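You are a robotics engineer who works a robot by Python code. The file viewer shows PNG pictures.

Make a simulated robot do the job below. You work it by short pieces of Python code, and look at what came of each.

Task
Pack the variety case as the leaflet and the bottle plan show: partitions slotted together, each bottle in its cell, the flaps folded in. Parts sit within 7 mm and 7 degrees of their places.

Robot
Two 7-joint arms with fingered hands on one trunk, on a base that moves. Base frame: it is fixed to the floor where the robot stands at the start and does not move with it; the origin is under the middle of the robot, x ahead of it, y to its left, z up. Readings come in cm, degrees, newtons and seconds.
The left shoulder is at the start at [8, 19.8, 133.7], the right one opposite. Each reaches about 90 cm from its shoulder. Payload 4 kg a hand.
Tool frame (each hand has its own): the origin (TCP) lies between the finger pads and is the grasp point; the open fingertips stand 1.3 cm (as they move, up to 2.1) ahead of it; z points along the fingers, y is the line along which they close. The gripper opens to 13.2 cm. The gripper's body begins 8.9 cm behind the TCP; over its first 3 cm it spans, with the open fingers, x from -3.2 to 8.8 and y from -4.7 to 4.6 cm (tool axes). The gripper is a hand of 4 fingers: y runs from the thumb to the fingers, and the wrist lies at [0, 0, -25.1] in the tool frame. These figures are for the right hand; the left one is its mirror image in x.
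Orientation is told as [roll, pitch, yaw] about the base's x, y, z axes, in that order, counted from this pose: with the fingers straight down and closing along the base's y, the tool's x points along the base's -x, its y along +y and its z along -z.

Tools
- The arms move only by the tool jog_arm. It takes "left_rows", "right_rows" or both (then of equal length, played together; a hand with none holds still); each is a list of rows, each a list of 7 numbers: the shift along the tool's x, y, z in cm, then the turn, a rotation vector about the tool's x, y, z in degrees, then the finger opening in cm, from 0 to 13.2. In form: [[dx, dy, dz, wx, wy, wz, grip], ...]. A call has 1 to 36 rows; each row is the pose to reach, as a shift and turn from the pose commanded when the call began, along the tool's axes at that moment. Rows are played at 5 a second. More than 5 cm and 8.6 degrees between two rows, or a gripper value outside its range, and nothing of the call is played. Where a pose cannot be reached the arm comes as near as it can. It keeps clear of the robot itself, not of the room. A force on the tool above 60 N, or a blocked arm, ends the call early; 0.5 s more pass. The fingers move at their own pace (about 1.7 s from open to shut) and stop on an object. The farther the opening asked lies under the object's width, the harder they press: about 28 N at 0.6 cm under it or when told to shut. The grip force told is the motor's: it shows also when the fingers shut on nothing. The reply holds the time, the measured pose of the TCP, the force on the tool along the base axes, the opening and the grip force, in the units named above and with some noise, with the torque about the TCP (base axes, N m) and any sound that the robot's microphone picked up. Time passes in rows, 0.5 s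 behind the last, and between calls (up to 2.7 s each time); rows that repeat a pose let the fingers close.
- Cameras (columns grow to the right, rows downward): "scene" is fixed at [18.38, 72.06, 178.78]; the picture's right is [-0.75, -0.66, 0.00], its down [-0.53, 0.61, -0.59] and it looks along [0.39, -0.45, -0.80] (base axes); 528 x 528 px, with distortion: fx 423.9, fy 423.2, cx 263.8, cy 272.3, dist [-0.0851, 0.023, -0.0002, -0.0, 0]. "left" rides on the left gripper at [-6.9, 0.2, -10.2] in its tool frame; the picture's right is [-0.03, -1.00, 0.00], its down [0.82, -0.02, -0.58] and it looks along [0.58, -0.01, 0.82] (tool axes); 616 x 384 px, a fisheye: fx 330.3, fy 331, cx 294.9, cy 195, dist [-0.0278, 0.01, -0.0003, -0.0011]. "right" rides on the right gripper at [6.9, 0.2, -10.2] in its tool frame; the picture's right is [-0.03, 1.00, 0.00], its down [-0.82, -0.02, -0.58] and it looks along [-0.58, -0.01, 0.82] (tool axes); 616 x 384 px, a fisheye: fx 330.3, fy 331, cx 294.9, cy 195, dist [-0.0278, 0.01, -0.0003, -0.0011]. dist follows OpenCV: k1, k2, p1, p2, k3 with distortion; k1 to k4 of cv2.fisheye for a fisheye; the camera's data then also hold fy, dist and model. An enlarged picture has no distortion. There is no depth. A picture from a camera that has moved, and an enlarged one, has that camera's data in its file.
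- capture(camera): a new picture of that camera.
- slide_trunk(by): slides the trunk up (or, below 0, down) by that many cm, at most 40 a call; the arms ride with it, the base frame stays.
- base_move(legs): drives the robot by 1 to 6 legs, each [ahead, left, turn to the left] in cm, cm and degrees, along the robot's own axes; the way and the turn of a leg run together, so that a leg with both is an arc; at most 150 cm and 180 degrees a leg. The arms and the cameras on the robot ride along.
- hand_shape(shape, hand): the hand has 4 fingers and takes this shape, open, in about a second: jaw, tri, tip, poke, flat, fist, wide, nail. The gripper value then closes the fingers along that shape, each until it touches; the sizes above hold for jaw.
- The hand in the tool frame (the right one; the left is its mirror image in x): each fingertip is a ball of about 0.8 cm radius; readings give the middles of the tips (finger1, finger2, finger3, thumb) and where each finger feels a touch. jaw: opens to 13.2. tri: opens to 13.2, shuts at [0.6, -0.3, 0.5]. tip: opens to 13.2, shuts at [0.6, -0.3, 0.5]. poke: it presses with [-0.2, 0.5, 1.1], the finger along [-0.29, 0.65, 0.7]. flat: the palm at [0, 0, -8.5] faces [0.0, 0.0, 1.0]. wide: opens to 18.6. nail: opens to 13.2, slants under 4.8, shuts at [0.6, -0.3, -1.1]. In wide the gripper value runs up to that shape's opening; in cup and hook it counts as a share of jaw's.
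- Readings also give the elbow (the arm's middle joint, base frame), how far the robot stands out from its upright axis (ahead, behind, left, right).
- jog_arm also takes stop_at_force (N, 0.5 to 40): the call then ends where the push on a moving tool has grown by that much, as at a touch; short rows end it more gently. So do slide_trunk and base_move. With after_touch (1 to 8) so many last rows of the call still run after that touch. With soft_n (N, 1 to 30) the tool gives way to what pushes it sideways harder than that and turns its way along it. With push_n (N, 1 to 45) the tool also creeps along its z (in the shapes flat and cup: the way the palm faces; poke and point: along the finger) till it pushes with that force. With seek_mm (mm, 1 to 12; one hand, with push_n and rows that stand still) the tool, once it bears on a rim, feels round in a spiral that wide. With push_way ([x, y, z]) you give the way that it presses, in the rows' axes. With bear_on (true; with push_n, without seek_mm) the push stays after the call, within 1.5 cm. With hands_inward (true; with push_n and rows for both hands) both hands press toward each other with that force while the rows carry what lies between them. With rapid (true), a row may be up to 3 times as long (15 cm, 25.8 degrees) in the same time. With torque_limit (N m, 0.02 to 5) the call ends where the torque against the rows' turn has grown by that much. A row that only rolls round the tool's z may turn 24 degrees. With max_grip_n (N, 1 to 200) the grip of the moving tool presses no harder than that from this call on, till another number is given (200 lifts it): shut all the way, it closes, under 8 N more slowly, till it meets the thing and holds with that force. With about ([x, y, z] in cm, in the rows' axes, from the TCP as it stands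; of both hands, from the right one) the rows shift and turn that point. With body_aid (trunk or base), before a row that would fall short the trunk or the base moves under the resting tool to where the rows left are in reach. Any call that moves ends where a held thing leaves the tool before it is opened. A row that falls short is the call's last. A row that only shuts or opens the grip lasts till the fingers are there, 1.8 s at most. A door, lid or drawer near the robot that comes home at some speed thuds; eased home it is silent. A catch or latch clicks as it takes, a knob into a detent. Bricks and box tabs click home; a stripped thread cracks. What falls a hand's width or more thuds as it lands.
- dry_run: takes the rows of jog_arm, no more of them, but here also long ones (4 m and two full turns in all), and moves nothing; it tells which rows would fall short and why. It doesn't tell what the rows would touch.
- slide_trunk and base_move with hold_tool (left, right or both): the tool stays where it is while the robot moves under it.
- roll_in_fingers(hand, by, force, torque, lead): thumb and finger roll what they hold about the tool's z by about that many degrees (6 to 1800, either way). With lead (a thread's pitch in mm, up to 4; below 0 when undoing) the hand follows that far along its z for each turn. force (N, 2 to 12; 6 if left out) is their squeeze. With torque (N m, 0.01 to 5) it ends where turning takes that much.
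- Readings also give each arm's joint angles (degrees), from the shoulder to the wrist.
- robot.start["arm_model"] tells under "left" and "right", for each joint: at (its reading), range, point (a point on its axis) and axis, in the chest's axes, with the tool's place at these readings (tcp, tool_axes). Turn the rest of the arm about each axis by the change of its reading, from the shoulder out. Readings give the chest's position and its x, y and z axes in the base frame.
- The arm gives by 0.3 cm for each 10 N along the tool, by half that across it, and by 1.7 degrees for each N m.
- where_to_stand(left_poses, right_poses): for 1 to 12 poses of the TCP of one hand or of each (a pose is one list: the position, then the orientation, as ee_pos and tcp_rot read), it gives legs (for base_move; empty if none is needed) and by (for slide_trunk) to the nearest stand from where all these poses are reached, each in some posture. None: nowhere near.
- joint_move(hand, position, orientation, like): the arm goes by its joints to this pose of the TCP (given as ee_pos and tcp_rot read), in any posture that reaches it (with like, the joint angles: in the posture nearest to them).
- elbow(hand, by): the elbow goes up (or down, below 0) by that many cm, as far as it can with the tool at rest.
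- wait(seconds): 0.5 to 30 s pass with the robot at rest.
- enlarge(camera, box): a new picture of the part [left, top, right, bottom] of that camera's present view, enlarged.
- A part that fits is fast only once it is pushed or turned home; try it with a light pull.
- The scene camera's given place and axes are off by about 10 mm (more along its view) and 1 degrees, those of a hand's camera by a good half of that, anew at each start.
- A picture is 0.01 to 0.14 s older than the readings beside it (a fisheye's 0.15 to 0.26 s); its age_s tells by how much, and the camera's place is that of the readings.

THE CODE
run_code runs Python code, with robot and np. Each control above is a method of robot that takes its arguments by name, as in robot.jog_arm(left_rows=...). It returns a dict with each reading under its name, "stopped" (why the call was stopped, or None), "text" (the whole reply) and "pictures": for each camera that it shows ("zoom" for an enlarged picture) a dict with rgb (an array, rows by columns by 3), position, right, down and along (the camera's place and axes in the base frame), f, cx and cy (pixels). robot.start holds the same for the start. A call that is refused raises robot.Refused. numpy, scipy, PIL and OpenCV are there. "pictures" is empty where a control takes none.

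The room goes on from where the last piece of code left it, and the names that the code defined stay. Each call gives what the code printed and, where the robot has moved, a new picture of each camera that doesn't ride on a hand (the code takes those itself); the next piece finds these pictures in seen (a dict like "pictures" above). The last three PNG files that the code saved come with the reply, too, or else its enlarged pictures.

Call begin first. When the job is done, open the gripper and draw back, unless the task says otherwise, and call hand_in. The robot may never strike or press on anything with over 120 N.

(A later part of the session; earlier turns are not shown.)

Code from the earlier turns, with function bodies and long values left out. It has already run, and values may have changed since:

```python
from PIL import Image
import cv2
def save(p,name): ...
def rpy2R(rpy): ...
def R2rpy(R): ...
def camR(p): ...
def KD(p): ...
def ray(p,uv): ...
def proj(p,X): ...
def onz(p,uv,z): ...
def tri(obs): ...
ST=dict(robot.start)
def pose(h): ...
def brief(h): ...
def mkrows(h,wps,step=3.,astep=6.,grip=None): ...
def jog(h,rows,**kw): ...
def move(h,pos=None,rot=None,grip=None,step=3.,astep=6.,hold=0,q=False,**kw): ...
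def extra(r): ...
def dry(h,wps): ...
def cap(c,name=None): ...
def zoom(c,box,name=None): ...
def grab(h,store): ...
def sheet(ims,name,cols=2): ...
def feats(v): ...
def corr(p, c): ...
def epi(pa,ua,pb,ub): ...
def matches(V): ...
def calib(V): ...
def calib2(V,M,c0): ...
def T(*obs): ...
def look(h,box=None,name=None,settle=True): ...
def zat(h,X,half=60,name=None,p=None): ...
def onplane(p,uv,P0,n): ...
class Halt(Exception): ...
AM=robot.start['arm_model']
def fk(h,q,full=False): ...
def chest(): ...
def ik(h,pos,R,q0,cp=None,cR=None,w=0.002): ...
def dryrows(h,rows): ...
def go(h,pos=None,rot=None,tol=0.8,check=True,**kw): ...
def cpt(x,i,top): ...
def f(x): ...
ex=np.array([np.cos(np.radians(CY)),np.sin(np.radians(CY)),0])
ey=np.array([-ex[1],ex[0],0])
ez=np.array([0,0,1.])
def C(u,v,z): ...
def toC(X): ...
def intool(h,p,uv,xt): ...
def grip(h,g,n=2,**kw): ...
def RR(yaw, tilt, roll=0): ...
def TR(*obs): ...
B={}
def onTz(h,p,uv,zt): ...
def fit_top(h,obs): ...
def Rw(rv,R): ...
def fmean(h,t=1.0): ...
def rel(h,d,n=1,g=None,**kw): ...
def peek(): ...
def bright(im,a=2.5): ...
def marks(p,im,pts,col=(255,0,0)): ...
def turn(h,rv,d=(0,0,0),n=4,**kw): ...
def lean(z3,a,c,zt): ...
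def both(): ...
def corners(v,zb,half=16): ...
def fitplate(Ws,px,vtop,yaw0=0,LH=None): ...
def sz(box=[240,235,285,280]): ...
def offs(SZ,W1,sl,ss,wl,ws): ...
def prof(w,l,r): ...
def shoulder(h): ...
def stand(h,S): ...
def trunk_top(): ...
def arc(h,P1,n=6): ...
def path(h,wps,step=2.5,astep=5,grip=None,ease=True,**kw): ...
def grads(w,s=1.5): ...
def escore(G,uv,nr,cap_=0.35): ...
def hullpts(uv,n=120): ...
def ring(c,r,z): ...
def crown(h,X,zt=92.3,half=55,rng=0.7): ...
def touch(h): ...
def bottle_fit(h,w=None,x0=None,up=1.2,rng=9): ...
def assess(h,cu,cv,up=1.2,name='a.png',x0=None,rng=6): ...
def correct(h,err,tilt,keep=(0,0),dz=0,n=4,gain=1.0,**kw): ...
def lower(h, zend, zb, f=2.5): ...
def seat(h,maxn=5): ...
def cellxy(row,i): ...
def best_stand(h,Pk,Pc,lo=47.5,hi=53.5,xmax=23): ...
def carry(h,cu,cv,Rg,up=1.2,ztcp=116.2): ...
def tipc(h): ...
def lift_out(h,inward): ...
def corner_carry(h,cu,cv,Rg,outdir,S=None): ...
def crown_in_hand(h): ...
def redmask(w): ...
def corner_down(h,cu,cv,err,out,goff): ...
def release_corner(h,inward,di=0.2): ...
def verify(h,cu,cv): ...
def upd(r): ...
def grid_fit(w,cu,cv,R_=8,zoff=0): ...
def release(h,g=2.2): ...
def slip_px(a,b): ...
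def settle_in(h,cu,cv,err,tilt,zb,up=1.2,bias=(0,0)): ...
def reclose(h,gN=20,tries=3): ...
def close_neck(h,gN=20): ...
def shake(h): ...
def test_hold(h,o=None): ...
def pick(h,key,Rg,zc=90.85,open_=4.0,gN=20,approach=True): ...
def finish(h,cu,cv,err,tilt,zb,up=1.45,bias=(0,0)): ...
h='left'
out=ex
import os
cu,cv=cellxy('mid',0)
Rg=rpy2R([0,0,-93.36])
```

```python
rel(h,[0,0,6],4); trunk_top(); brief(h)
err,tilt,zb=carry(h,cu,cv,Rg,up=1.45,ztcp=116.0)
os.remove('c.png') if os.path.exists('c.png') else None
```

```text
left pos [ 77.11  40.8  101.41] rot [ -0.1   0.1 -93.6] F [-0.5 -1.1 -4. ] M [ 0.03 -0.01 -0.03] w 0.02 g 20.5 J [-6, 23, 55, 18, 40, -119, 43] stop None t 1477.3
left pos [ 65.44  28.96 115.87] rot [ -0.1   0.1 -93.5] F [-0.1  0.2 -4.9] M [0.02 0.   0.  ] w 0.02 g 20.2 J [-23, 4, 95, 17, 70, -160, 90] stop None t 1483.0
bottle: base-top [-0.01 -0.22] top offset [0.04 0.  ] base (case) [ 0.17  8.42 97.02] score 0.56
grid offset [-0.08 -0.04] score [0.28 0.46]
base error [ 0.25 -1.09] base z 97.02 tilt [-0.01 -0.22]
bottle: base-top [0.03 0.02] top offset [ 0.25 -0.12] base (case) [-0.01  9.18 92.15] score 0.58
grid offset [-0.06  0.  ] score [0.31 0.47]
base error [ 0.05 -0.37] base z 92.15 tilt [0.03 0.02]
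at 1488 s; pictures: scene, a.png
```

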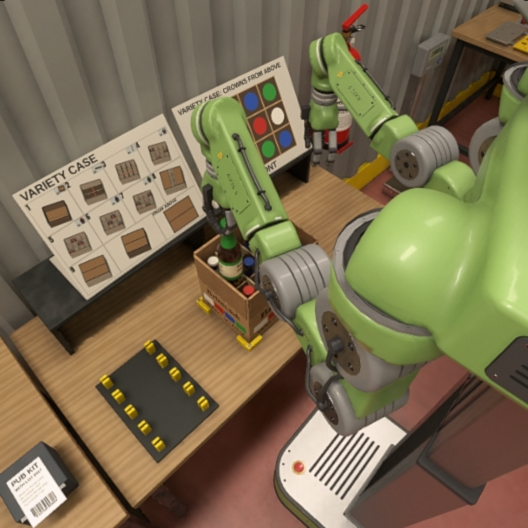

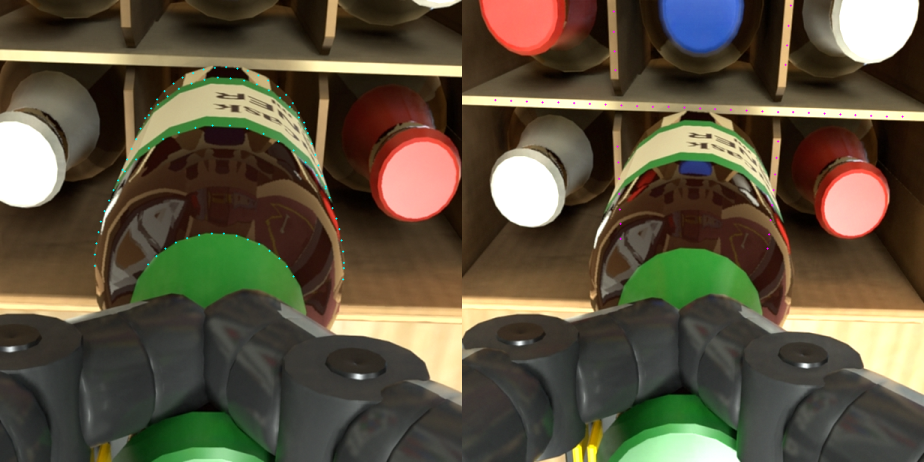

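```python
finish(h,cu,cv,err,tilt,zb,bias=(0,-0.08))
brief(h)
```

```text
bottle: base-top [-0.05  0.04] top offset [0.05 0.04] base (case) [-0.28  9.58 92.12] score 0.58
grid offset [-0.18  0.06] score [0.32 0.5 ]
base error [-0.1  -0.03] base z 92.12 tilt [-0.05  0.04]
mean F(case axes) [ 0.43 -0.48 -4.6 ] M [ 0.04 -0.01 -0.02] tcp [-0.26  9.68 93.51] [  0.    0.6 -93.1]
left joints allow a turn about the tool's z of: [240.0, -120.0]
stops so far: 2
stopped in row 13 (left hand): the force on the tool changed by as much as was asked; the commanded pose now lies on the row's line, as far along as the tool got
mean F(case axes) [ 0.19  0.21 -4.1 ] M [ 0.   -0.01  0.01] tcp [-0.23  9.58 92.03] [  0.    0.6 -93.1]
seated z 91.98 F 0.2
mean F(case axes) [ 0.32 -0.38  0.  ] M [0. 0. 0.] tcp [-0.26  9.58 92.03] [  0.1   0.6 -93.1]
mean F(case axes) [0.09 0.21 0.4 ] M [-0.03 -0.03  0.02] tcp [-0.13  9.44 94.85] [  0.1   0.6 -93.1]
crown [65.33 29.86] vs [65.33 29.76] score 0.35
in cell [-0.01  0.1 ]
left pos [ 65.12  29.7  103.41] rot [  0.1   0.6 -93.1] F [-0.1  0.2  0. ] M [-0.03 -0.01 -0.01] w 5.88 g 0.1 J [-22, -5, 77, 36, 52, -139, 72] stop None t 1515.6
at 1516 s; pictures: scene, a.png, d.png
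```

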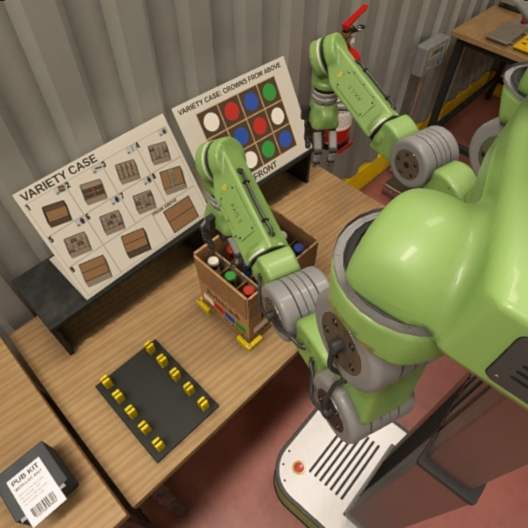

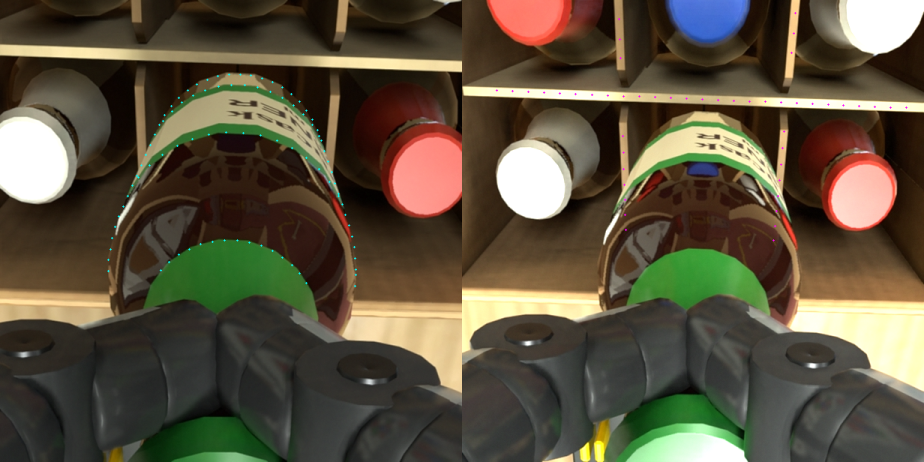

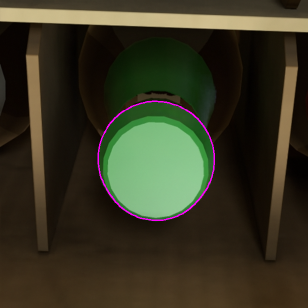

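```python
path(h,[(np.r_[68,33,112.],None)],step=2.5)
r=upd(robot.base_move(legs=[[-6,-6,0]])); print(ST['robot x, y, heading'])
brief('left'); brief('right')
go(h,[66,27,114],None,grip=12,q=True)
p=look(h); Image.fromarray(bright(p['rgb'],1.3)).resize((1232,768)).save('a.png')
z=zoom('scene',[10,110,230,310],'b.png')
z=zoom('scene',[170,50,330,210],'c.png')
```

```text
[8.53, 21.44, 0.3]
left pos [ 61.67  26.79 112.08] rot [  0.2   0.8 -93. ] F [-0.6 -0.5  0.6] M [0.06 0.02 0.  ] w 5.89 g 0.0 J [-17, 4, 87, 22, 61, -150, 76] stop None t 1518.8
right pos [ 59.8  -11.65 110.07] rot [ 0.4 -0.2 49.9] F [ 0.3 -0.4  0.3] M [ 0.01 -0.01 -0.01] w 5.86 g 0.0 J [16, -4, 97, 16, 125, 141, -31] stop None t 1518.8
at 1520 s; pictures: scene, a.png, b.png, c.png
```

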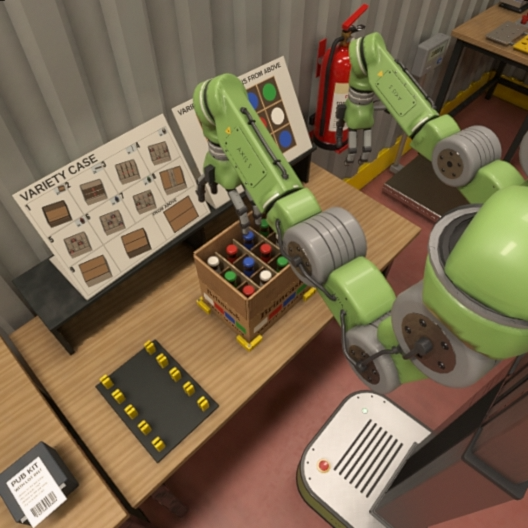

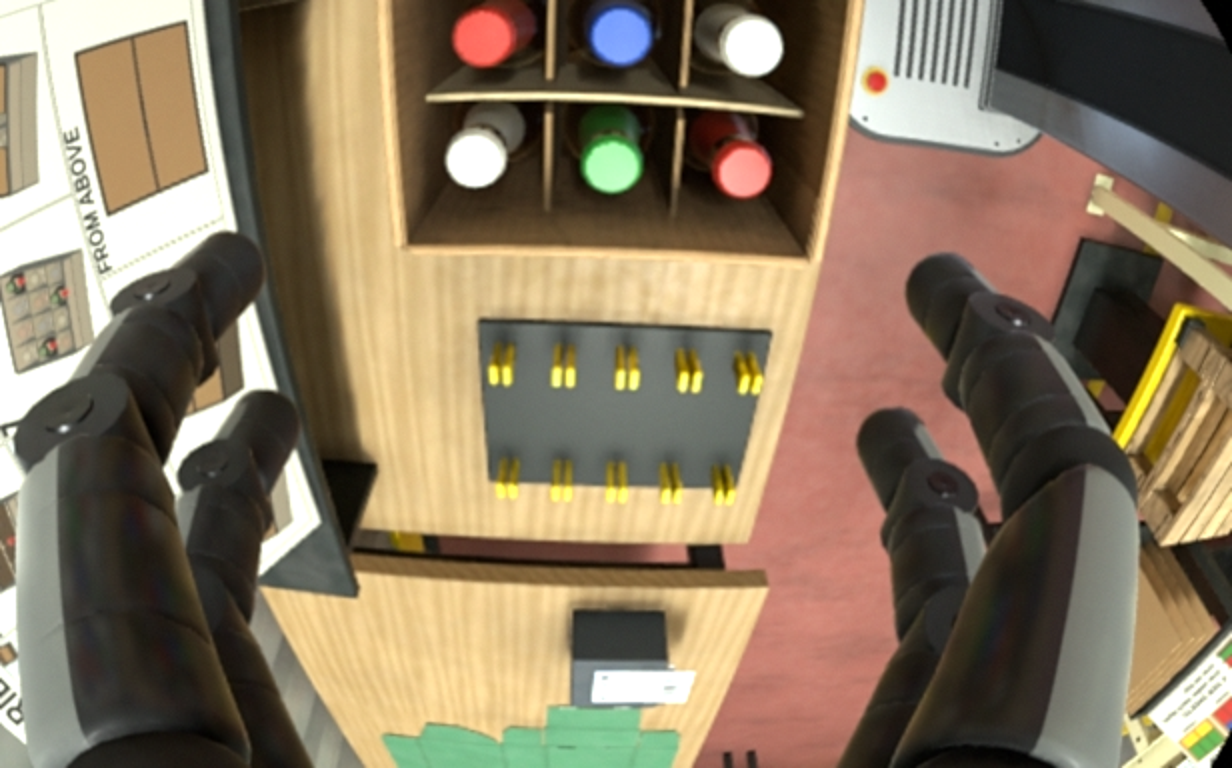

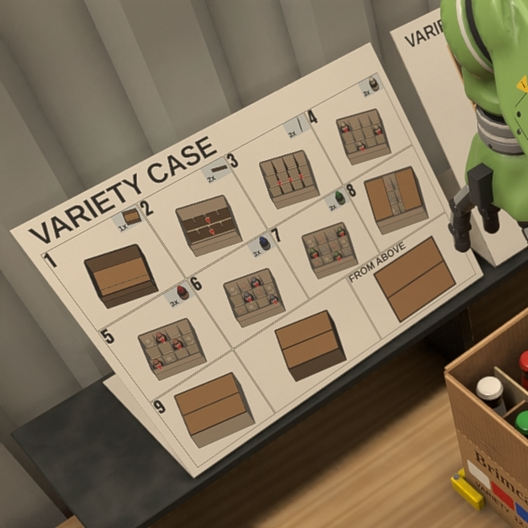

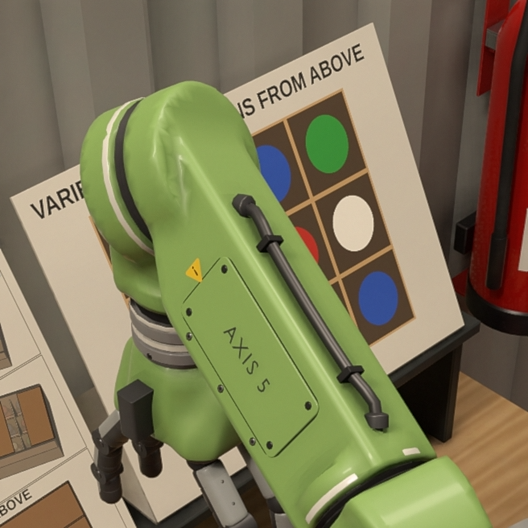

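```python
go(h,[66,15,114],None,q=True)
p=look(h); Image.fromarray(bright(p['rgb'],1.3)).resize((924,576)).save('a.png')
path(h,[(np.r_[66,34,112.],None)],step=3)
r=upd(robot.base_move(legs=[[-12,0,0]])); print(ST['robot x, y, heading'])
brief(h)
Rv=rpy2R([0,0,-183.36])
path(h,[(np.r_[54,34,108.],rpy2R([0,0,-140])),(C(-17,13.2,102),Rv)],step=3,astep=7)
go(h,C(-17,13.2,91),Rv,q=True); brief(h)
p=look(h); Image.fromarray(bright(p['rgb'],1.3)).resize((924,576)).save('b.png')
print(toC(p['position']))
z=zat(h,C(-9.6,13.2,90),60); Image.fromarray(bright(z['rgb'],1.3)).resize((900,900)).save('c.png')
```

```text
[-3.55, 20.99, -0.1]
left pos [ 53.77  33.98 112.21] rot [  0.2   0.6 -93.1] F [ 0.5 -0.6  0.2] M [-0.01  0.01  0.  ] w 11.83 g 0.1 J [-8, 12, 83, 16, 57, -144, 62] stop None t 1527.8
left pos [48.44 34.26 91.02] rot [  0.   -0.3 176.7] F [-0.8  0.5  0.6] M [-0.03  0.01 -0.02] w 11.83 g 0.0 J [-9, -2, 47, 55, 43, -124, -41] stop None t 1532.5
[-23.57  13.16 100.62]
at 1533 s; pictures: scene, a.png, b.png, c.png
```

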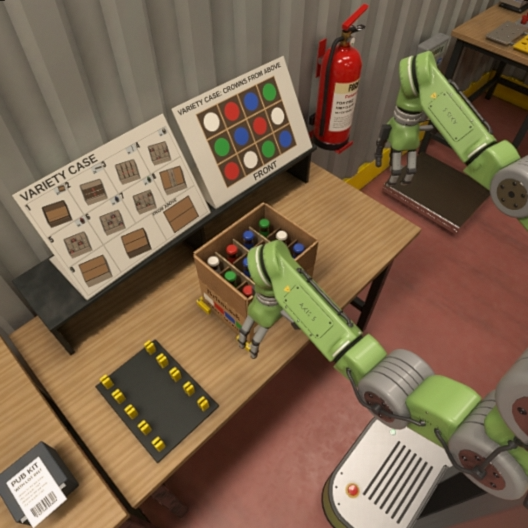

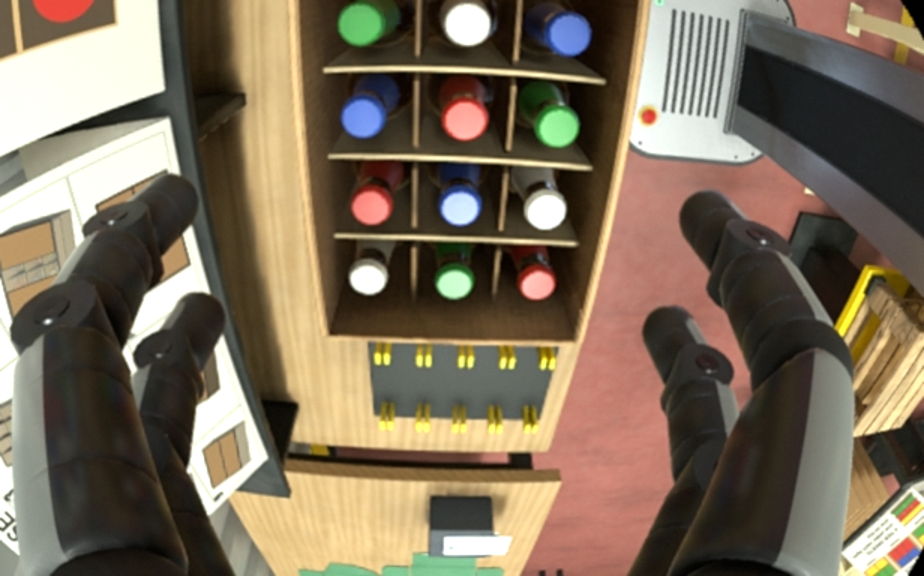

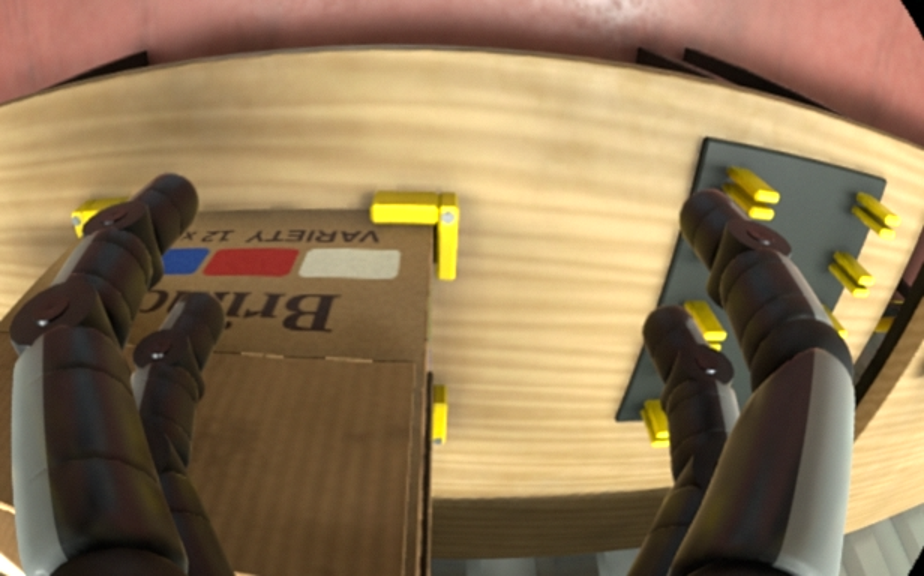

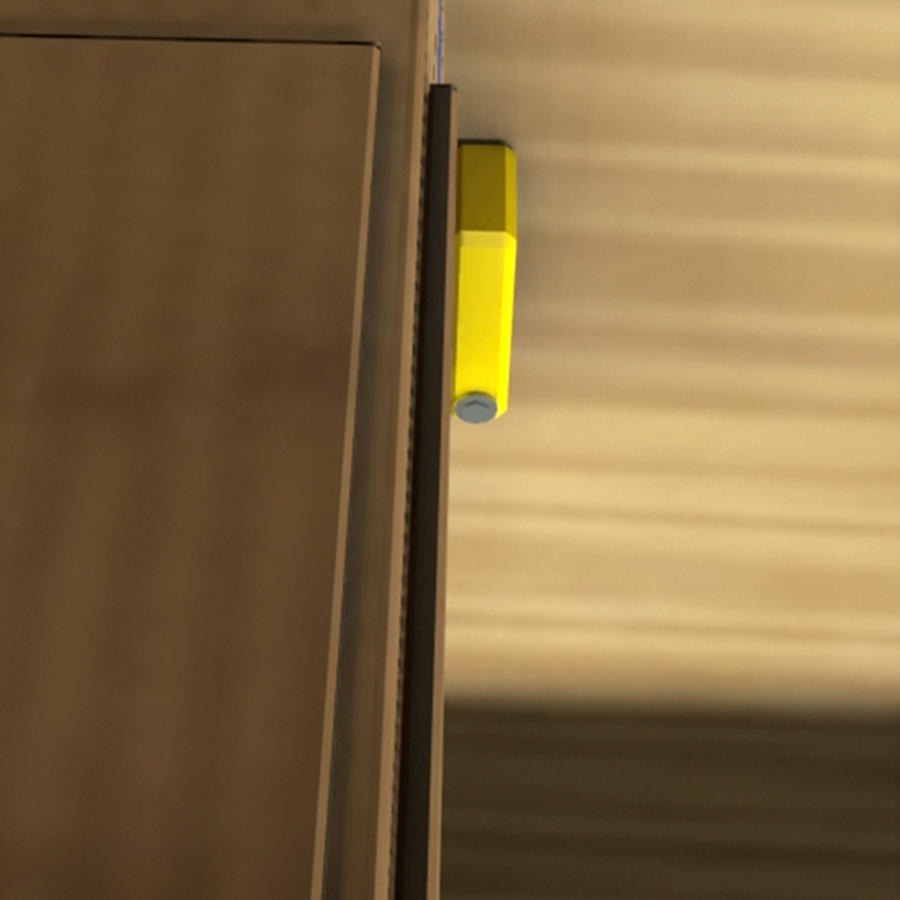

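```python
p=look(h); 
for nm,(u_,v_),pl in [('near flap corner',(0,0),0)]: pass
z=zat(h,C(-9.6,13.2,90),60); s=z['rgb'].shape[0]/900
def onC(z,px,axis,val):
    o=z['position']; d=ray(z,px); 
    d=d[1] if isinstance(d,tuple) else d
    oc=toC(o); dc=toC(np.array(o)+d)-oc; t=(val-oc[axis])/dc[axis]; return oc+t*dc
go(h,C(-20,22,100),Rv,grip=4.5,q=True)
upd(robot.hand_shape(shape='nail',hand='left'))
ims=[]
for g in [6,4.6,3,0.5]:
    jog(h,[[0,0,0,0,0,0,g]]*6); print(g,ST['left_width'],ST['left_fingertips'])
    z2=look(h,[175,60,415,300]); ims.append(cv2.resize(bright(z2['rgb'],1.6),(600,600)))
sheet(ims,'a.png',2)
```

```text
6 6.01 [[-1.86, 3.7, -0.19], [1.82, 3.81, -0.27], [1.8, -3.81, -0.13], [-1.76, -3.76, -0.32]]
4.6 4.47 [[-1.81, 3.09, -1.0], [1.76, 3.09, -1.16], [1.81, -3.17, -1.16], [-1.78, -3.09, -1.05]]
3 2.8 [[-1.77, 2.26, -1.01], [1.83, 2.34, -1.07], [1.78, -2.16, -1.06], [-1.83, -2.25, -1.08]]
0.5 0.47 [[-1.81, 1.0, -1.14], [1.87, 0.96, -1.09], [1.78, -1.01, -1.16], [-1.86, -1.01, -1.08]]
at 1547 s; pictures: scene, a.png
```

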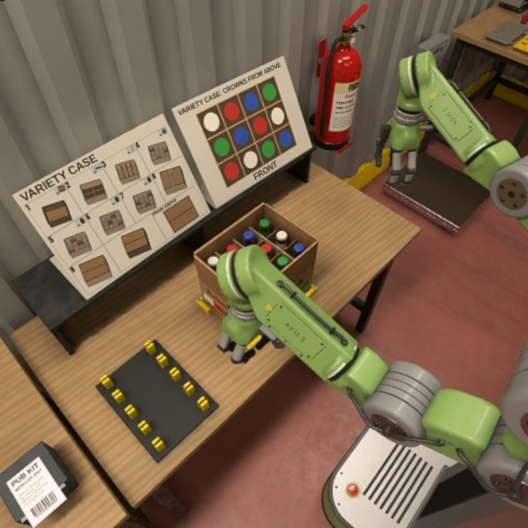

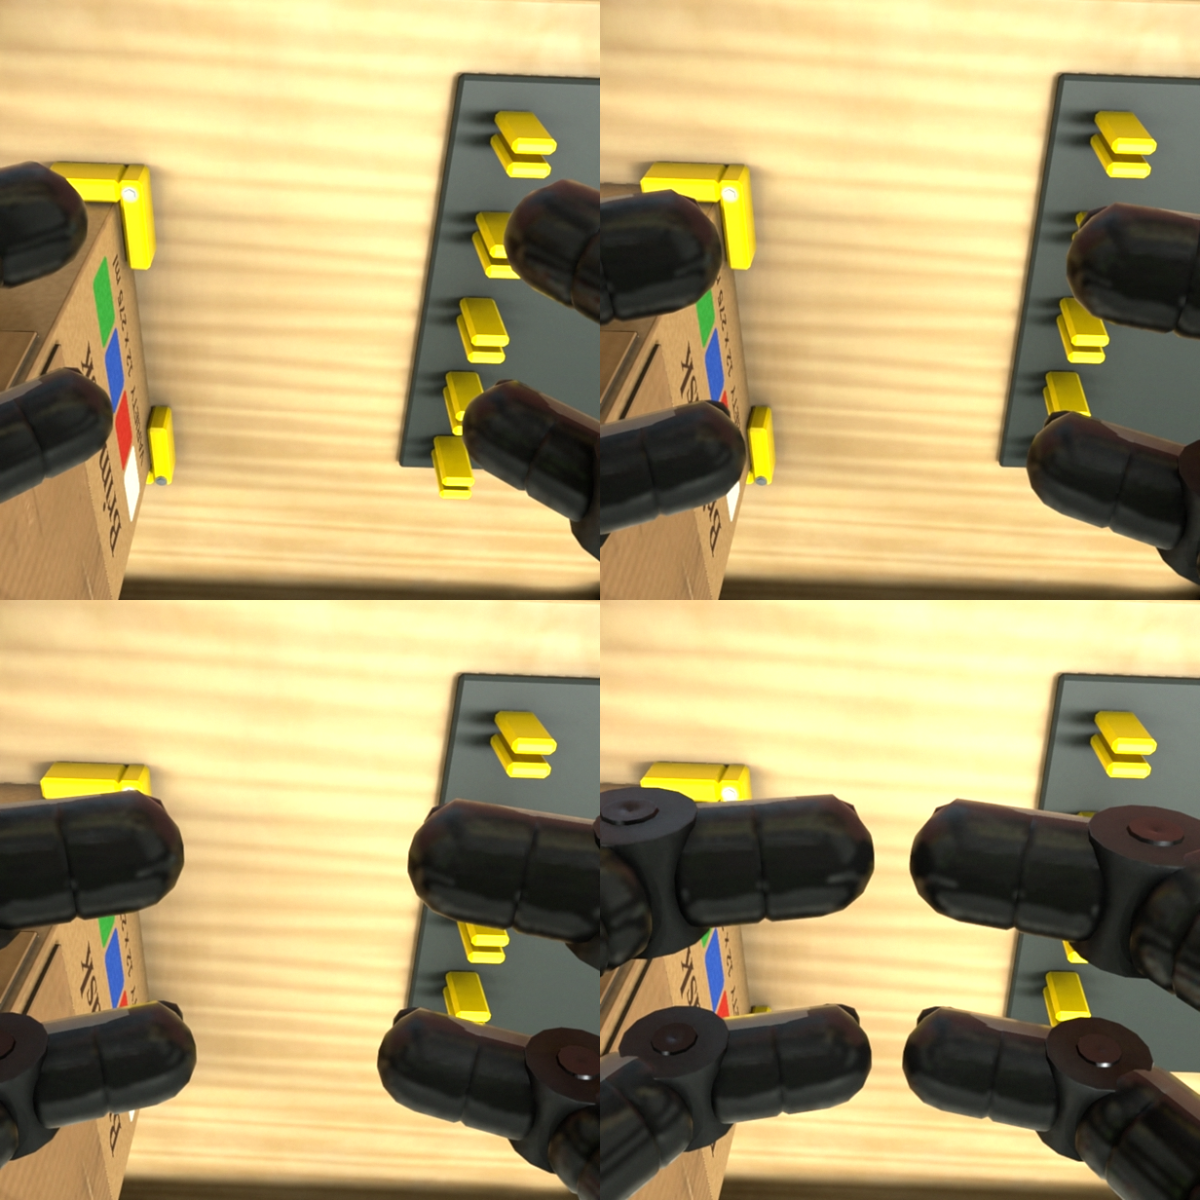

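```python
ims=[]
for sh in ['poke','flat']:
    r=upd(robot.hand_shape(shape=sh,hand='left')); print(sh,ST['left_width'],ST['left_fingertips'])
    if sh=='poke': print(r['text'])
    p=look(h); ims.append(cv2.resize(bright(p['rgb'],1.4),(770,480)))
    u_,v_=proj(cap('scene'),pose(h)[0]+[0,0,4]); z2=zoom('scene',[u_-44,v_-44,u_+44,v_+44]); ims.append(np.pad(cv2.resize(bright(z2['rgb'],1.4),(480,480)),((0,0),(0,290),(0,0))))
sheet(ims,'a.png',2)
upd(robot.hand_shape(shape='poke',hand='left'))
```

```text
poke 0.0 [[-1.82, 0.91, -2.99], [1.85, 0.84, -3.09], [1.78, -1.0, -3.12], [-0.16, 0.5, 0.61]]
clock: 1548.7
left_ee_pos: [46.06, 43.53, 100.16]
left_tcp_rot: [0.1, 0.2, 176.7]
left_ft_force: [0.4, 0.2, -0.4]
left_moment: [0.03, -0.01, 0.0]
left_width: 0.0
left_gripper_force: 0.1
left_shape: poke
left_fingertips: [[-1.82, 0.91, -2.99], [1.85, 0.84, -3.09], [1.78, -1.0, -3.12], [-0.16, 0.5, 0.61]]
left_joint angles: [3.6, -13.5, 66.8, 58.2, 57.7, -144.6, -39.4]
left_elbow: [16.06, 41.66, 117.37]
right_ee_pos: [48.28, -11.19, 109.97]
right_tcp_rot: [0.5, 0.1, 50.0]
right_ft_force: [-0.2, 0.5, 0.1]
right_moment: [-0.04, 0.03, -0.02]
right_width: 5.86
right_gripper_force: 0.1
right_shape: jaw
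right_fingertips: [[1.76, 3.9, 0.5], [-1.83, 3.8, 0.56], [-1.79, -3.78, 0.64], [1.83, -3.76, 0.57]]
right_joint angles: [16.3, -3.8, 96.6, 16.6, 124.9, 141.7, -31.4]
right_elbow: [19.37, -3.1, 128.56]
trunk travel left (down, up): [-81.8, 2.2]
robot x, y, heading: [-3.61, 21.45, -0.2]
stands out: [58.9, 27.5, 29.3, 40.3]
chest position: [-3.23, 21.26, 140.86]
chest axes: [[1.0, 0.0002, -0.0022], [-0.0002, 1.0, 0.0003], [0.0022, -0.0003, 1.0]]
stops so far: 2
flat 0.0 [[-1.83, 2.1, 1.58], [1.82, 1.13, 1.35], [1.75, -1.14, 1.39], [-0.77, 2.39, 0.14]]
at 1552 s; pictures: scene, a.png
```

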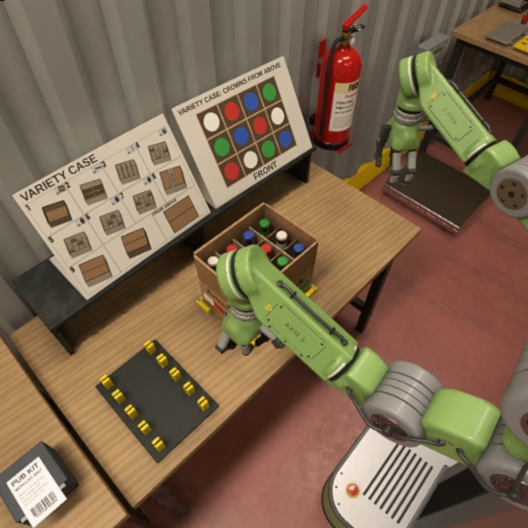

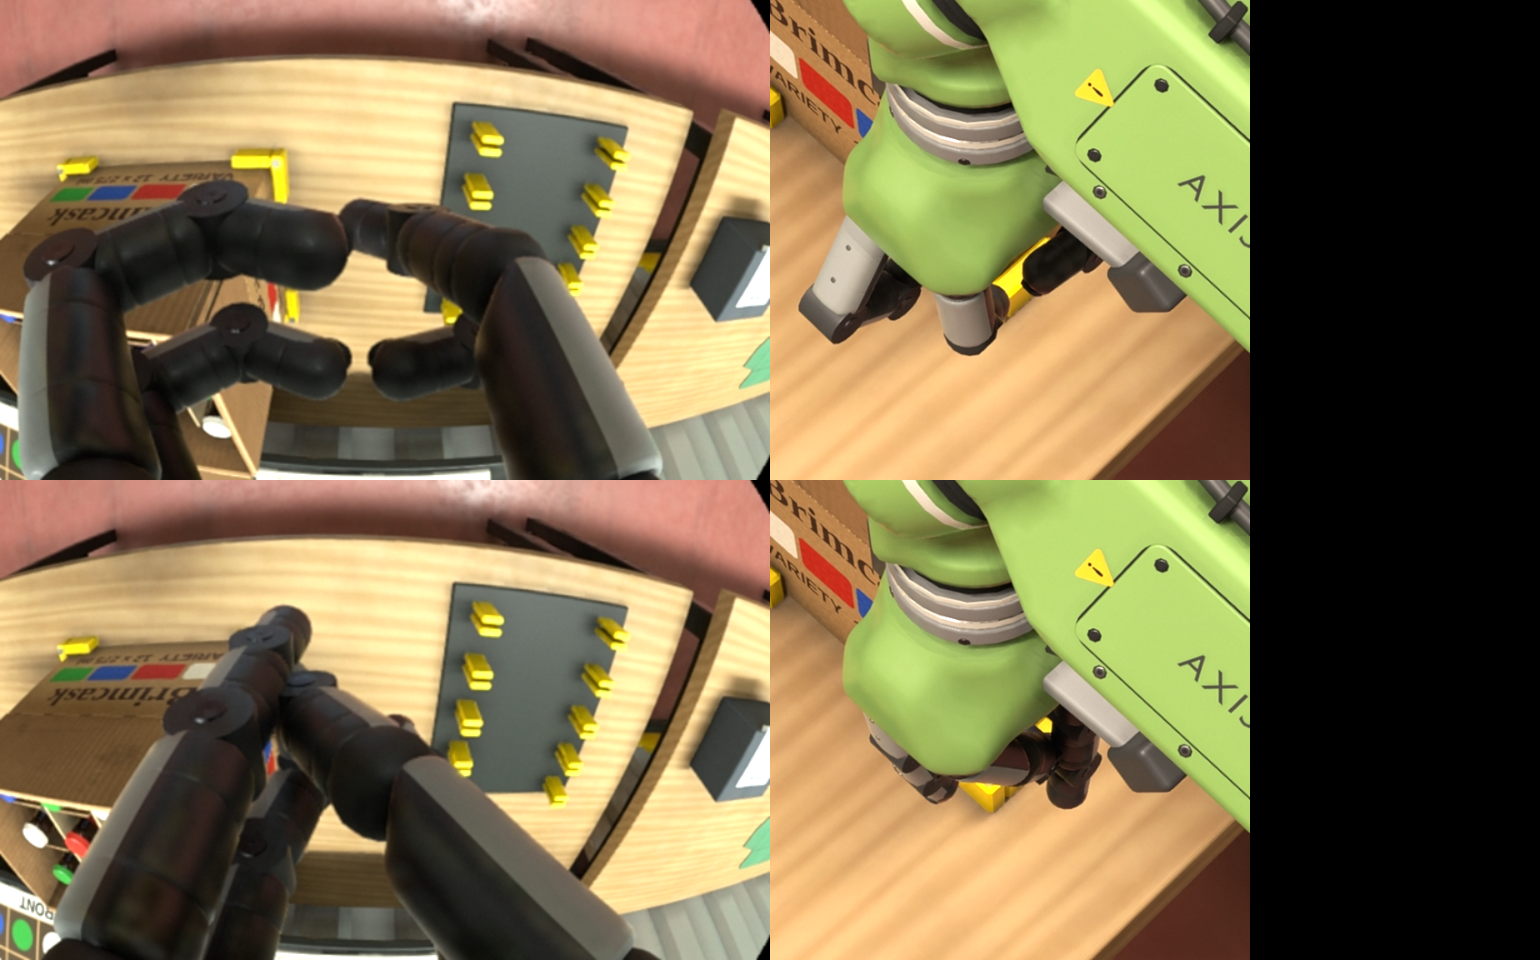

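```python
def onC(z,px,axis,val):
    o=np.array(z['position']); d=ray(z,px); oc=toC(o); dc=toC(o+d)-oc; t=(val-oc[axis])/dc[axis]; return oc+t*dc
s=z['rgb'].shape[0]/900
print('near flap corner',onC(z,np.array([381,45])*s,0,-10.05),onC(z,np.array([322,899])*s,0,-10.05))
print('wall corner',onC(z,np.array([430,87])*s,0,-9.78),onC(z,np.array([392,899])*s,0,-9.78))
for uu in (-9.1,-9.4):
  print('left flap in',onC(z,np.array([430,87])*s,0,uu),'out',onC(z,np.array([457,87])*s,0,uu),onC(z,np.array([397,899])*s,0,uu),onC(z,np.array([439,899])*s,0,uu))
for j in robot.start['arm_model']['left']['joints'] if 'joints' in robot.start['arm_model']['left'] else robot.start['arm_model']['left'].items(): print(j)
```

```text
near flap corner [-10.05  12.44  86.36] [-10.05  12.47  93.91]
wall corner [-9.78 12.9  86.59] [-9.78 12.9  93.77]
left flap in [-9.1  12.88 85.9 ] out [-9.1  13.14 85.89] [-9.1  12.92 93.43] [-9.1  13.19 93.42]
left flap in [-9.4  12.89 86.21] out [-9.4  13.14 86.2 ] [-9.4  12.92 93.58] [-9.4  13.19 93.57]
('at', [15.96, -40.24, 95.33, 63.24, 74.24, -163.92, 148.26])
('range', [[-107.0, 107.0], [-66.0, 124.0], [-26.0, 95.0], [2.0, 147.0], [-164.0, 164.0], [-164.0, 164.0], [-172.0, 172.0]])
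('point', [[7.64, 19.86, 10.02], [7.66, 19.86, 0.02], [-2.74, 16.86, -12.83], [12.5, 21.21, -19.45], [22.41, 24.05, -17.96], [39.94, 29.08, -8.08], [39.99, 29.08, -15.08]])
('axis', [[-0.0025, 0.0008, 1.0], [0.275, -0.9614, 0.0014], [0.275, -0.9614, 0.0014], [0.275, -0.9614, 0.0014], [-0.8451, -0.2425, -0.4765], [-0.74, -0.4557, 0.4947], [-0.0071, -0.0004, 1.0]])
('slides', [False, False, False, False, False, False, False])
('tcp', [40.12, 29.09, -33.21])
('tool_axes', [[-1.0, 0.0002, -0.0071], [0.0002, 1.0, 0.0004], [0.0071, 0.0004, -1.0]])
at 1552 s; pictures: none, as the robot has not moved
```

```python
def Rzy(zd,yd):
    zd=np.array(zd,float); zd/=np.linalg.norm(zd); yd=np.array(yd,float); yd=yd-zd*(yd@zd); yd/=np.linalg.norm(yd)
    return np.c_[np.cross(yd,zd),yd,zd]
def Rflap(along,out,pitch,yaw,ysign=1):
    p,y=np.radians([pitch,yaw])
    zd=(along*np.cos(y)-out*np.sin(y))*np.cos(p)-ez*np.sin(p)
    return Rzy(zd,ysign*(-out*np.cos(y)-along*np.sin(y)))
RL=Rflap(ex,ey,20,25); print(RL, R2rpy(RL))
q=np.array(ST['left_joint angles'])
for P_ in [C(-18,20,100),C(-12,14,88),C(-8,21,95),C(-8,13,103),C(-8,5,97)]:
    q,e=ik('left',P_,RL,q); print(P_,q.round(0),round(e,2),(fk('left',q,True)[2][[2,3,5]]+chest()[0]).round(0).tolist())
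print(dry('left',[(C(-18,20,100),RL),(C(-12,14,88),RL),(C(-8,21,95),RL),(C(-8,13,103),RL),(C(-8,5,97),RL)]))
```

```text
[[ 0.3  -0.47  0.83]
 [-0.16 -0.88 -0.45]
 [ 0.94  0.   -0.34]] [  0.    70.   151.64]
[ 47.98  41.25 100.  ] [  27.  -35.   37.   91.   83.  -69. -144.] 0.0 [[-4.0, 37.0, 127.0], [-0.0, 39.0, 110.0], [27.0, 52.0, 109.0]]
[53.62 34.91 88.  ] [  10.  -16.   21.   70.   88.  -43. -168.] 0.0 [[-0.0, 40.0, 125.0], [5.0, 41.0, 108.0], [33.0, 46.0, 97.0]]
[58.02 41.66 95.  ] [  20.  -12.   29.   69.   82.  -58. -152.] 0.0 [[1.0, 40.0, 124.0], [9.0, 43.0, 109.0], [37.0, 53.0, 104.0]]
[ 57.55  33.68 103.  ] [   7.  -23.   41.   81.   64.  -52. -130.] 0.0 [[-2.0, 40.0, 125.0], [6.0, 41.0, 111.0], [37.0, 45.0, 112.0]]
[57.08 25.69 97.  ] [  -8.  -21.   35.   75.   54.  -32. -131.] 0.0 [[-1.0, 42.0, 125.0], [6.0, 41.0, 110.0], [36.0, 37.0, 106.0]]
every row is in reach
left fingertips at the last pose, as now bent (base frame): [[53.6, 26.6, 96.2], [54.5, 26.0, 99.6], [55.5, 27.8, 99.6], [57.6, 25.5, 96.5]]
at 1552 s; pictures: scene
```

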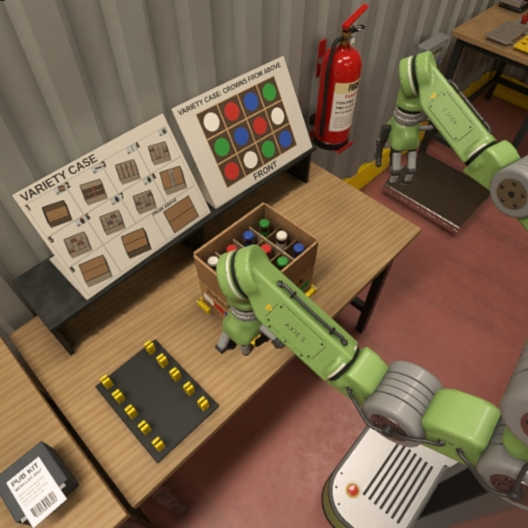

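```python
def scan(h,poses,xs,ys,zs,q0,top=6):
    rg=np.array(AM[h]['range']); res=[]
    for x in xs:
        for y in ys:
            for z_ in zs:
                cp=np.array([x,y,z_],float); q=np.array(q0,float); Q=[]; E=0
                for P_,R_ in poses:
                    q,e=ik(h,P_,R_,q,cp=cp); Q.append(q); E=max(E,e)
                    if e>0.3: break
                if E>0.3: continue
                Q=np.array(Q); m=np.minimum(Q-rg[:,0],rg[:,1]-Q).min(0)
                sc=min(m[1:].min(),np.abs(Q[:,5]).min()-30, Q[:,1].min()+38)
                res.append((sc,cp,Q.min(0).round(0),Q.max(0).round(0)))
    res.sort(key=lambda r:-r[0])
    for r in res[:top]: print(round(r[0]),*r[1:])
    return res
PL=[(P_,RL) for P_ in [C(-18,20,100),C(-12,14,88),C(-8,21,95),C(-8,13,103),C(-8,5,97)]]
res=scan('left',PL,[-25,-18,-10,-3],[0,10,20,30],[110,120,130],ST['left_joint angles'],10)
```

```text
38 [-18.  10. 110.] [   9.    7.   40.   52.   60. -101. -114.] [ 31.  27.  57.  69.  86. -79. -97.]
38 [-18.   0. 110.] [  20.   17.   30.   40.   72. -105. -123.] [  41.   42.   50.   60.   95.  -86. -104.]
38 [-18.  10. 120.] [   9.    2.   33.   50.   60.  -92. -131.] [  31.   23.   50.   70.   83.  -68. -110.]
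36 [-18.  20. 110.] [  -4.    1.   44.   61.   47.  -96. -106.] [ 19.  21.  59.  78.  73. -72. -90.]
36 [-25.  10. 110.] [   7.   23.   25.   38.   59.  -93. -124.] [  27.   46.   48.   57.   80.  -72. -103.]
35 [-25.  20. 110.] [  -3.   15.   33.   46.   47.  -89. -114.] [ 16.  38.  52.  65.  69. -65. -96.]
35 [-10.   0. 110.] [  24.    1.   44.   53.   77. -115. -115.] [ 48.  23.  60.  74. 104. -94. -97.]
35 [-10.   0. 120.] [  24.   -3.   37.   51.   76. -108. -132.] [  48.   19.   52.   73.  100.  -83. -110.]
35 [-18.  30. 110.] [-16.  -2.  44.  63.  33. -91. -98.] [  4.  22.  59.  84.  58. -65. -83.]
34 [-18.   0. 120.] [  20.   15.   23.   37.   73.  -98. -138.] [  41.   39.   44.   59.   93.  -75. -117.]
at 1552 s; pictures: none, as the robot has not moved
```

```python
r=upd(robot.base_move(legs=[[-6.5,-10,0]],hold_tool='left')); print(r['stopped'],ST['robot x, y, heading']); brief(h)
path(h,[(C(-19,20,97),Rflap(ex,ey,55,15))],step=3,astep=6); brief(h)
r=upd(robot.slide_trunk(by=-19,hold_tool='left')); print(r['stopped'],ST['chest position']); brief(h); brief('right')
path(h,[(C(-16,16,89),RL)],step=3,astep=6); brief(h)
p=look(h); Image.fromarray(bright(p['rgb'],1.3)).resize((1232,768)).save('a.png')
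```

```text
None [-10.35, 10.95, 0.2]
left pos [46.07 43.64 99.97] rot [  0.1   0.2 176.7] F [ 0.3 -0.7  0.2] M [ 0.01  0.   -0.01] w 0.0 g 0.1 J [15, 10, 51, 47, 52, -137, -56] stop None t 1554.8
left pos [46.91 41.39 96.96] rot [  0.   35.1 161.6] F [ 0.1 -0.5 -1.2] M [0.02 0.01 0.03] w 0.0 g 0.0 J [23, -11, 40, 79, 52, -97, -100] stop None t 1557.4
!! right hand out of reach, approached as far as the arm can: row 1
None [-9.95, 11.43, 131.67]
left pos [46.91 41.38 97.19] rot [  0.   35.1 161.6] F [ 0.   0.4 -0.1] M [-0.01  0.02  0.  ] w 0.0 g 0.1 J [23, -8, 47, 85, 61, -117, -84] stop None t 1561.6
right pos [ 41.58 -21.1   99.32] rot [ 0.4  0.1 50. ] F [ 0.4 -1.   0. ] M [-0.02 -0.02  0.01] w 5.86 g 0.2 J [16, -5, 93, 21, 126, 141, -31] stop None t 1561.6
left pos [49.9  37.09 88.89] rot [ -0.3  70.  151.5] F [ 0.1  0.1 -1.3] M [ 0.   -0.03 -0.01] w 0.0 g 0.0 J [29, -8, 20, 81, 85, -72, -144] stop None t 1563.9
at 1564 s; pictures: scene, a.png
```

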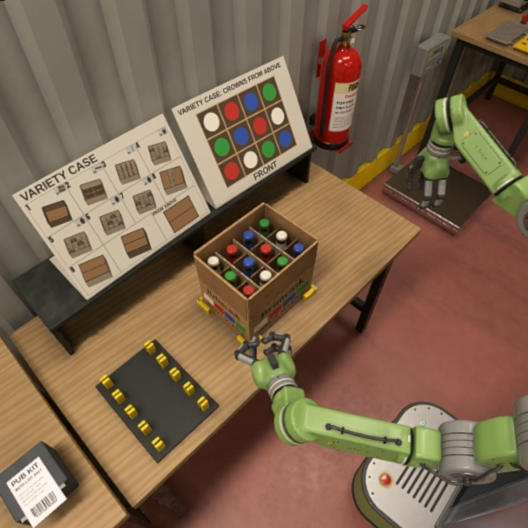

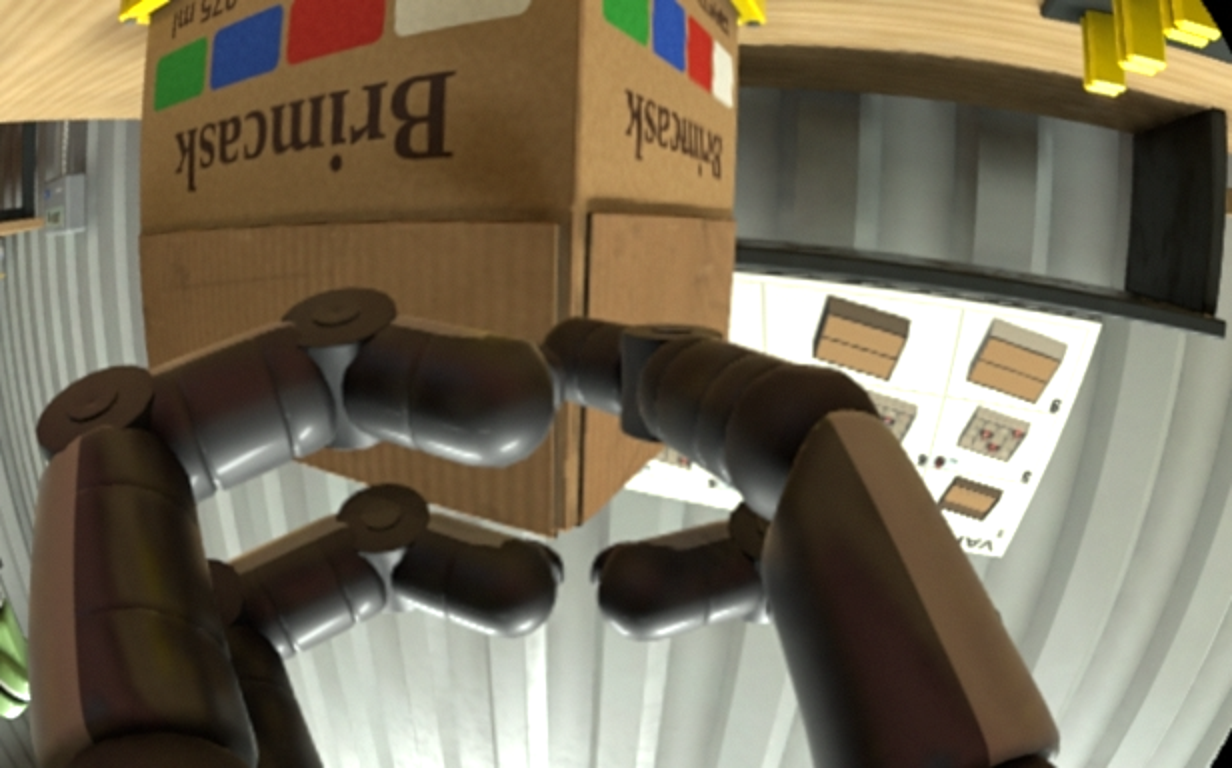

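```python
z1=zoom('left',[245,140,345,240]); z2=zoom('left',[240,250,340,350]); z3=zoom('left',[250,70,330,150])
h2='right'
path(h2,[(np.r_[44,-2,104.],rpy2R([0,0,70])),(np.r_[44,17,103.],rpy2R([0,0,80]))],step=3,astep=6,grip=12); brief(h2)
upd(robot.wait(seconds=0.6))
TH=lambda h: pose(h)[0]+pose(h)[1]@np.array(ST[h+'_fingertips'][3])
z4=zat(h2,TH('left'),40)
sheet([cv2.resize(bright(z_['rgb'],1.6),(616,616)) for z_ in (z1,z2,z3,z4)],'a.png',2)
```

```text
right pos [ 44.07  17.1  103.28] rot [-0.1  0.2 79.8] F [ 0.  -0.1 -0.3] M [-0.01  0.02 -0.01] w 11.87 g 0.0 J [-29, 22, 70, 21, 120, 148, -21] stop None t 1568.6
at 1569 s; pictures: scene, a.png
```

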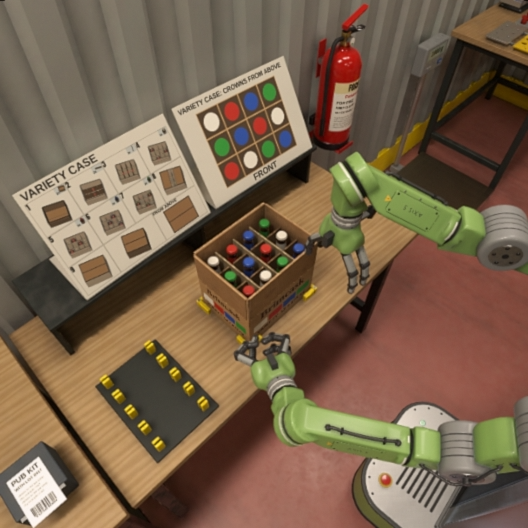

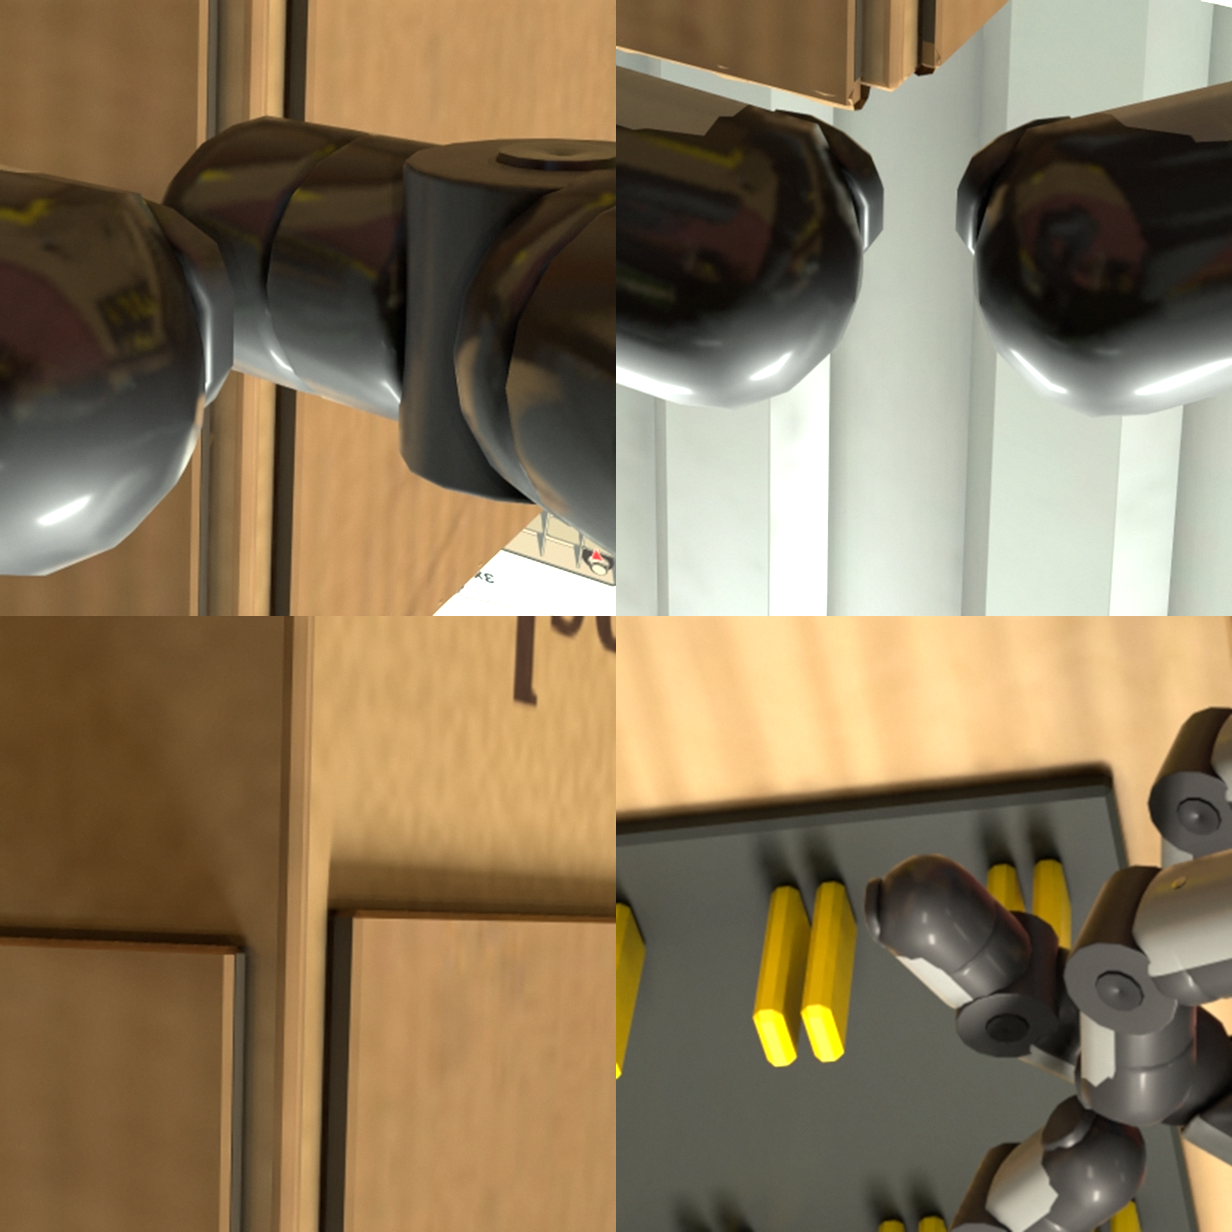

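```python
path('right',[(np.r_[44,-2,104.],rpy2R([0,0,60])),(np.r_[44,-16,102.],rpy2R([0,0,50]))],step=3,astep=6,grip=6)
TB={'left':np.array([-0.18,0.5,0.6]),'right':np.array([0.18,0.5,0.6])}
TH=lambda h: pose(h)[0]+pose(h)[1]@TB[h]
def goth(h,X,R=None,**kw):
    R=pose(h)[1] if R is None else R
    return go(h,np.array(X)-R@TB[h],R,q=True,**kw)
def pic(h,box=[230,80,350,200],k=1.6,n=616):
    z=zoom(h,box); return cv2.resize(bright(z['rgb'],k),(n,n))
goth(h,C(-12,13.35,87.6),RL,step=1.5); fmean(h,0.8); print(toC(TH(h)))
i1=pic(h)
r=rel(h,ex*2.0,20,stop_at_force=2.5); fmean(h,1); print(toC(TH(h))); touch(h)
i2=pic(h); sheet([i1,i2],'a.png',2)
```

```text
mean F(case axes) [1.09 0.16 0.2 ] M [-0.    0.03  0.02] tcp [-12.21  14.11  87.87] [ -0.2  70.2 151.4]
[-11.97  13.44  87.5 ]
mean F(case axes) [ 0.04 -0.7   0.3 ] M [0.01 0.01 0.01] tcp [-10.07  14.03  87.99] [ -0.2  70.2 151.4]
[-9.83 13.37 87.62]
['left_width: 0.0', 'left_fingertips: [[-1.85, 1.1, -3.31], [1.73, 1.04, -3.28], [1.82, -1.15, -3.34], [-0.03, 0.03, 0.56]]']
at 1580 s; pictures: scene, a.png
```

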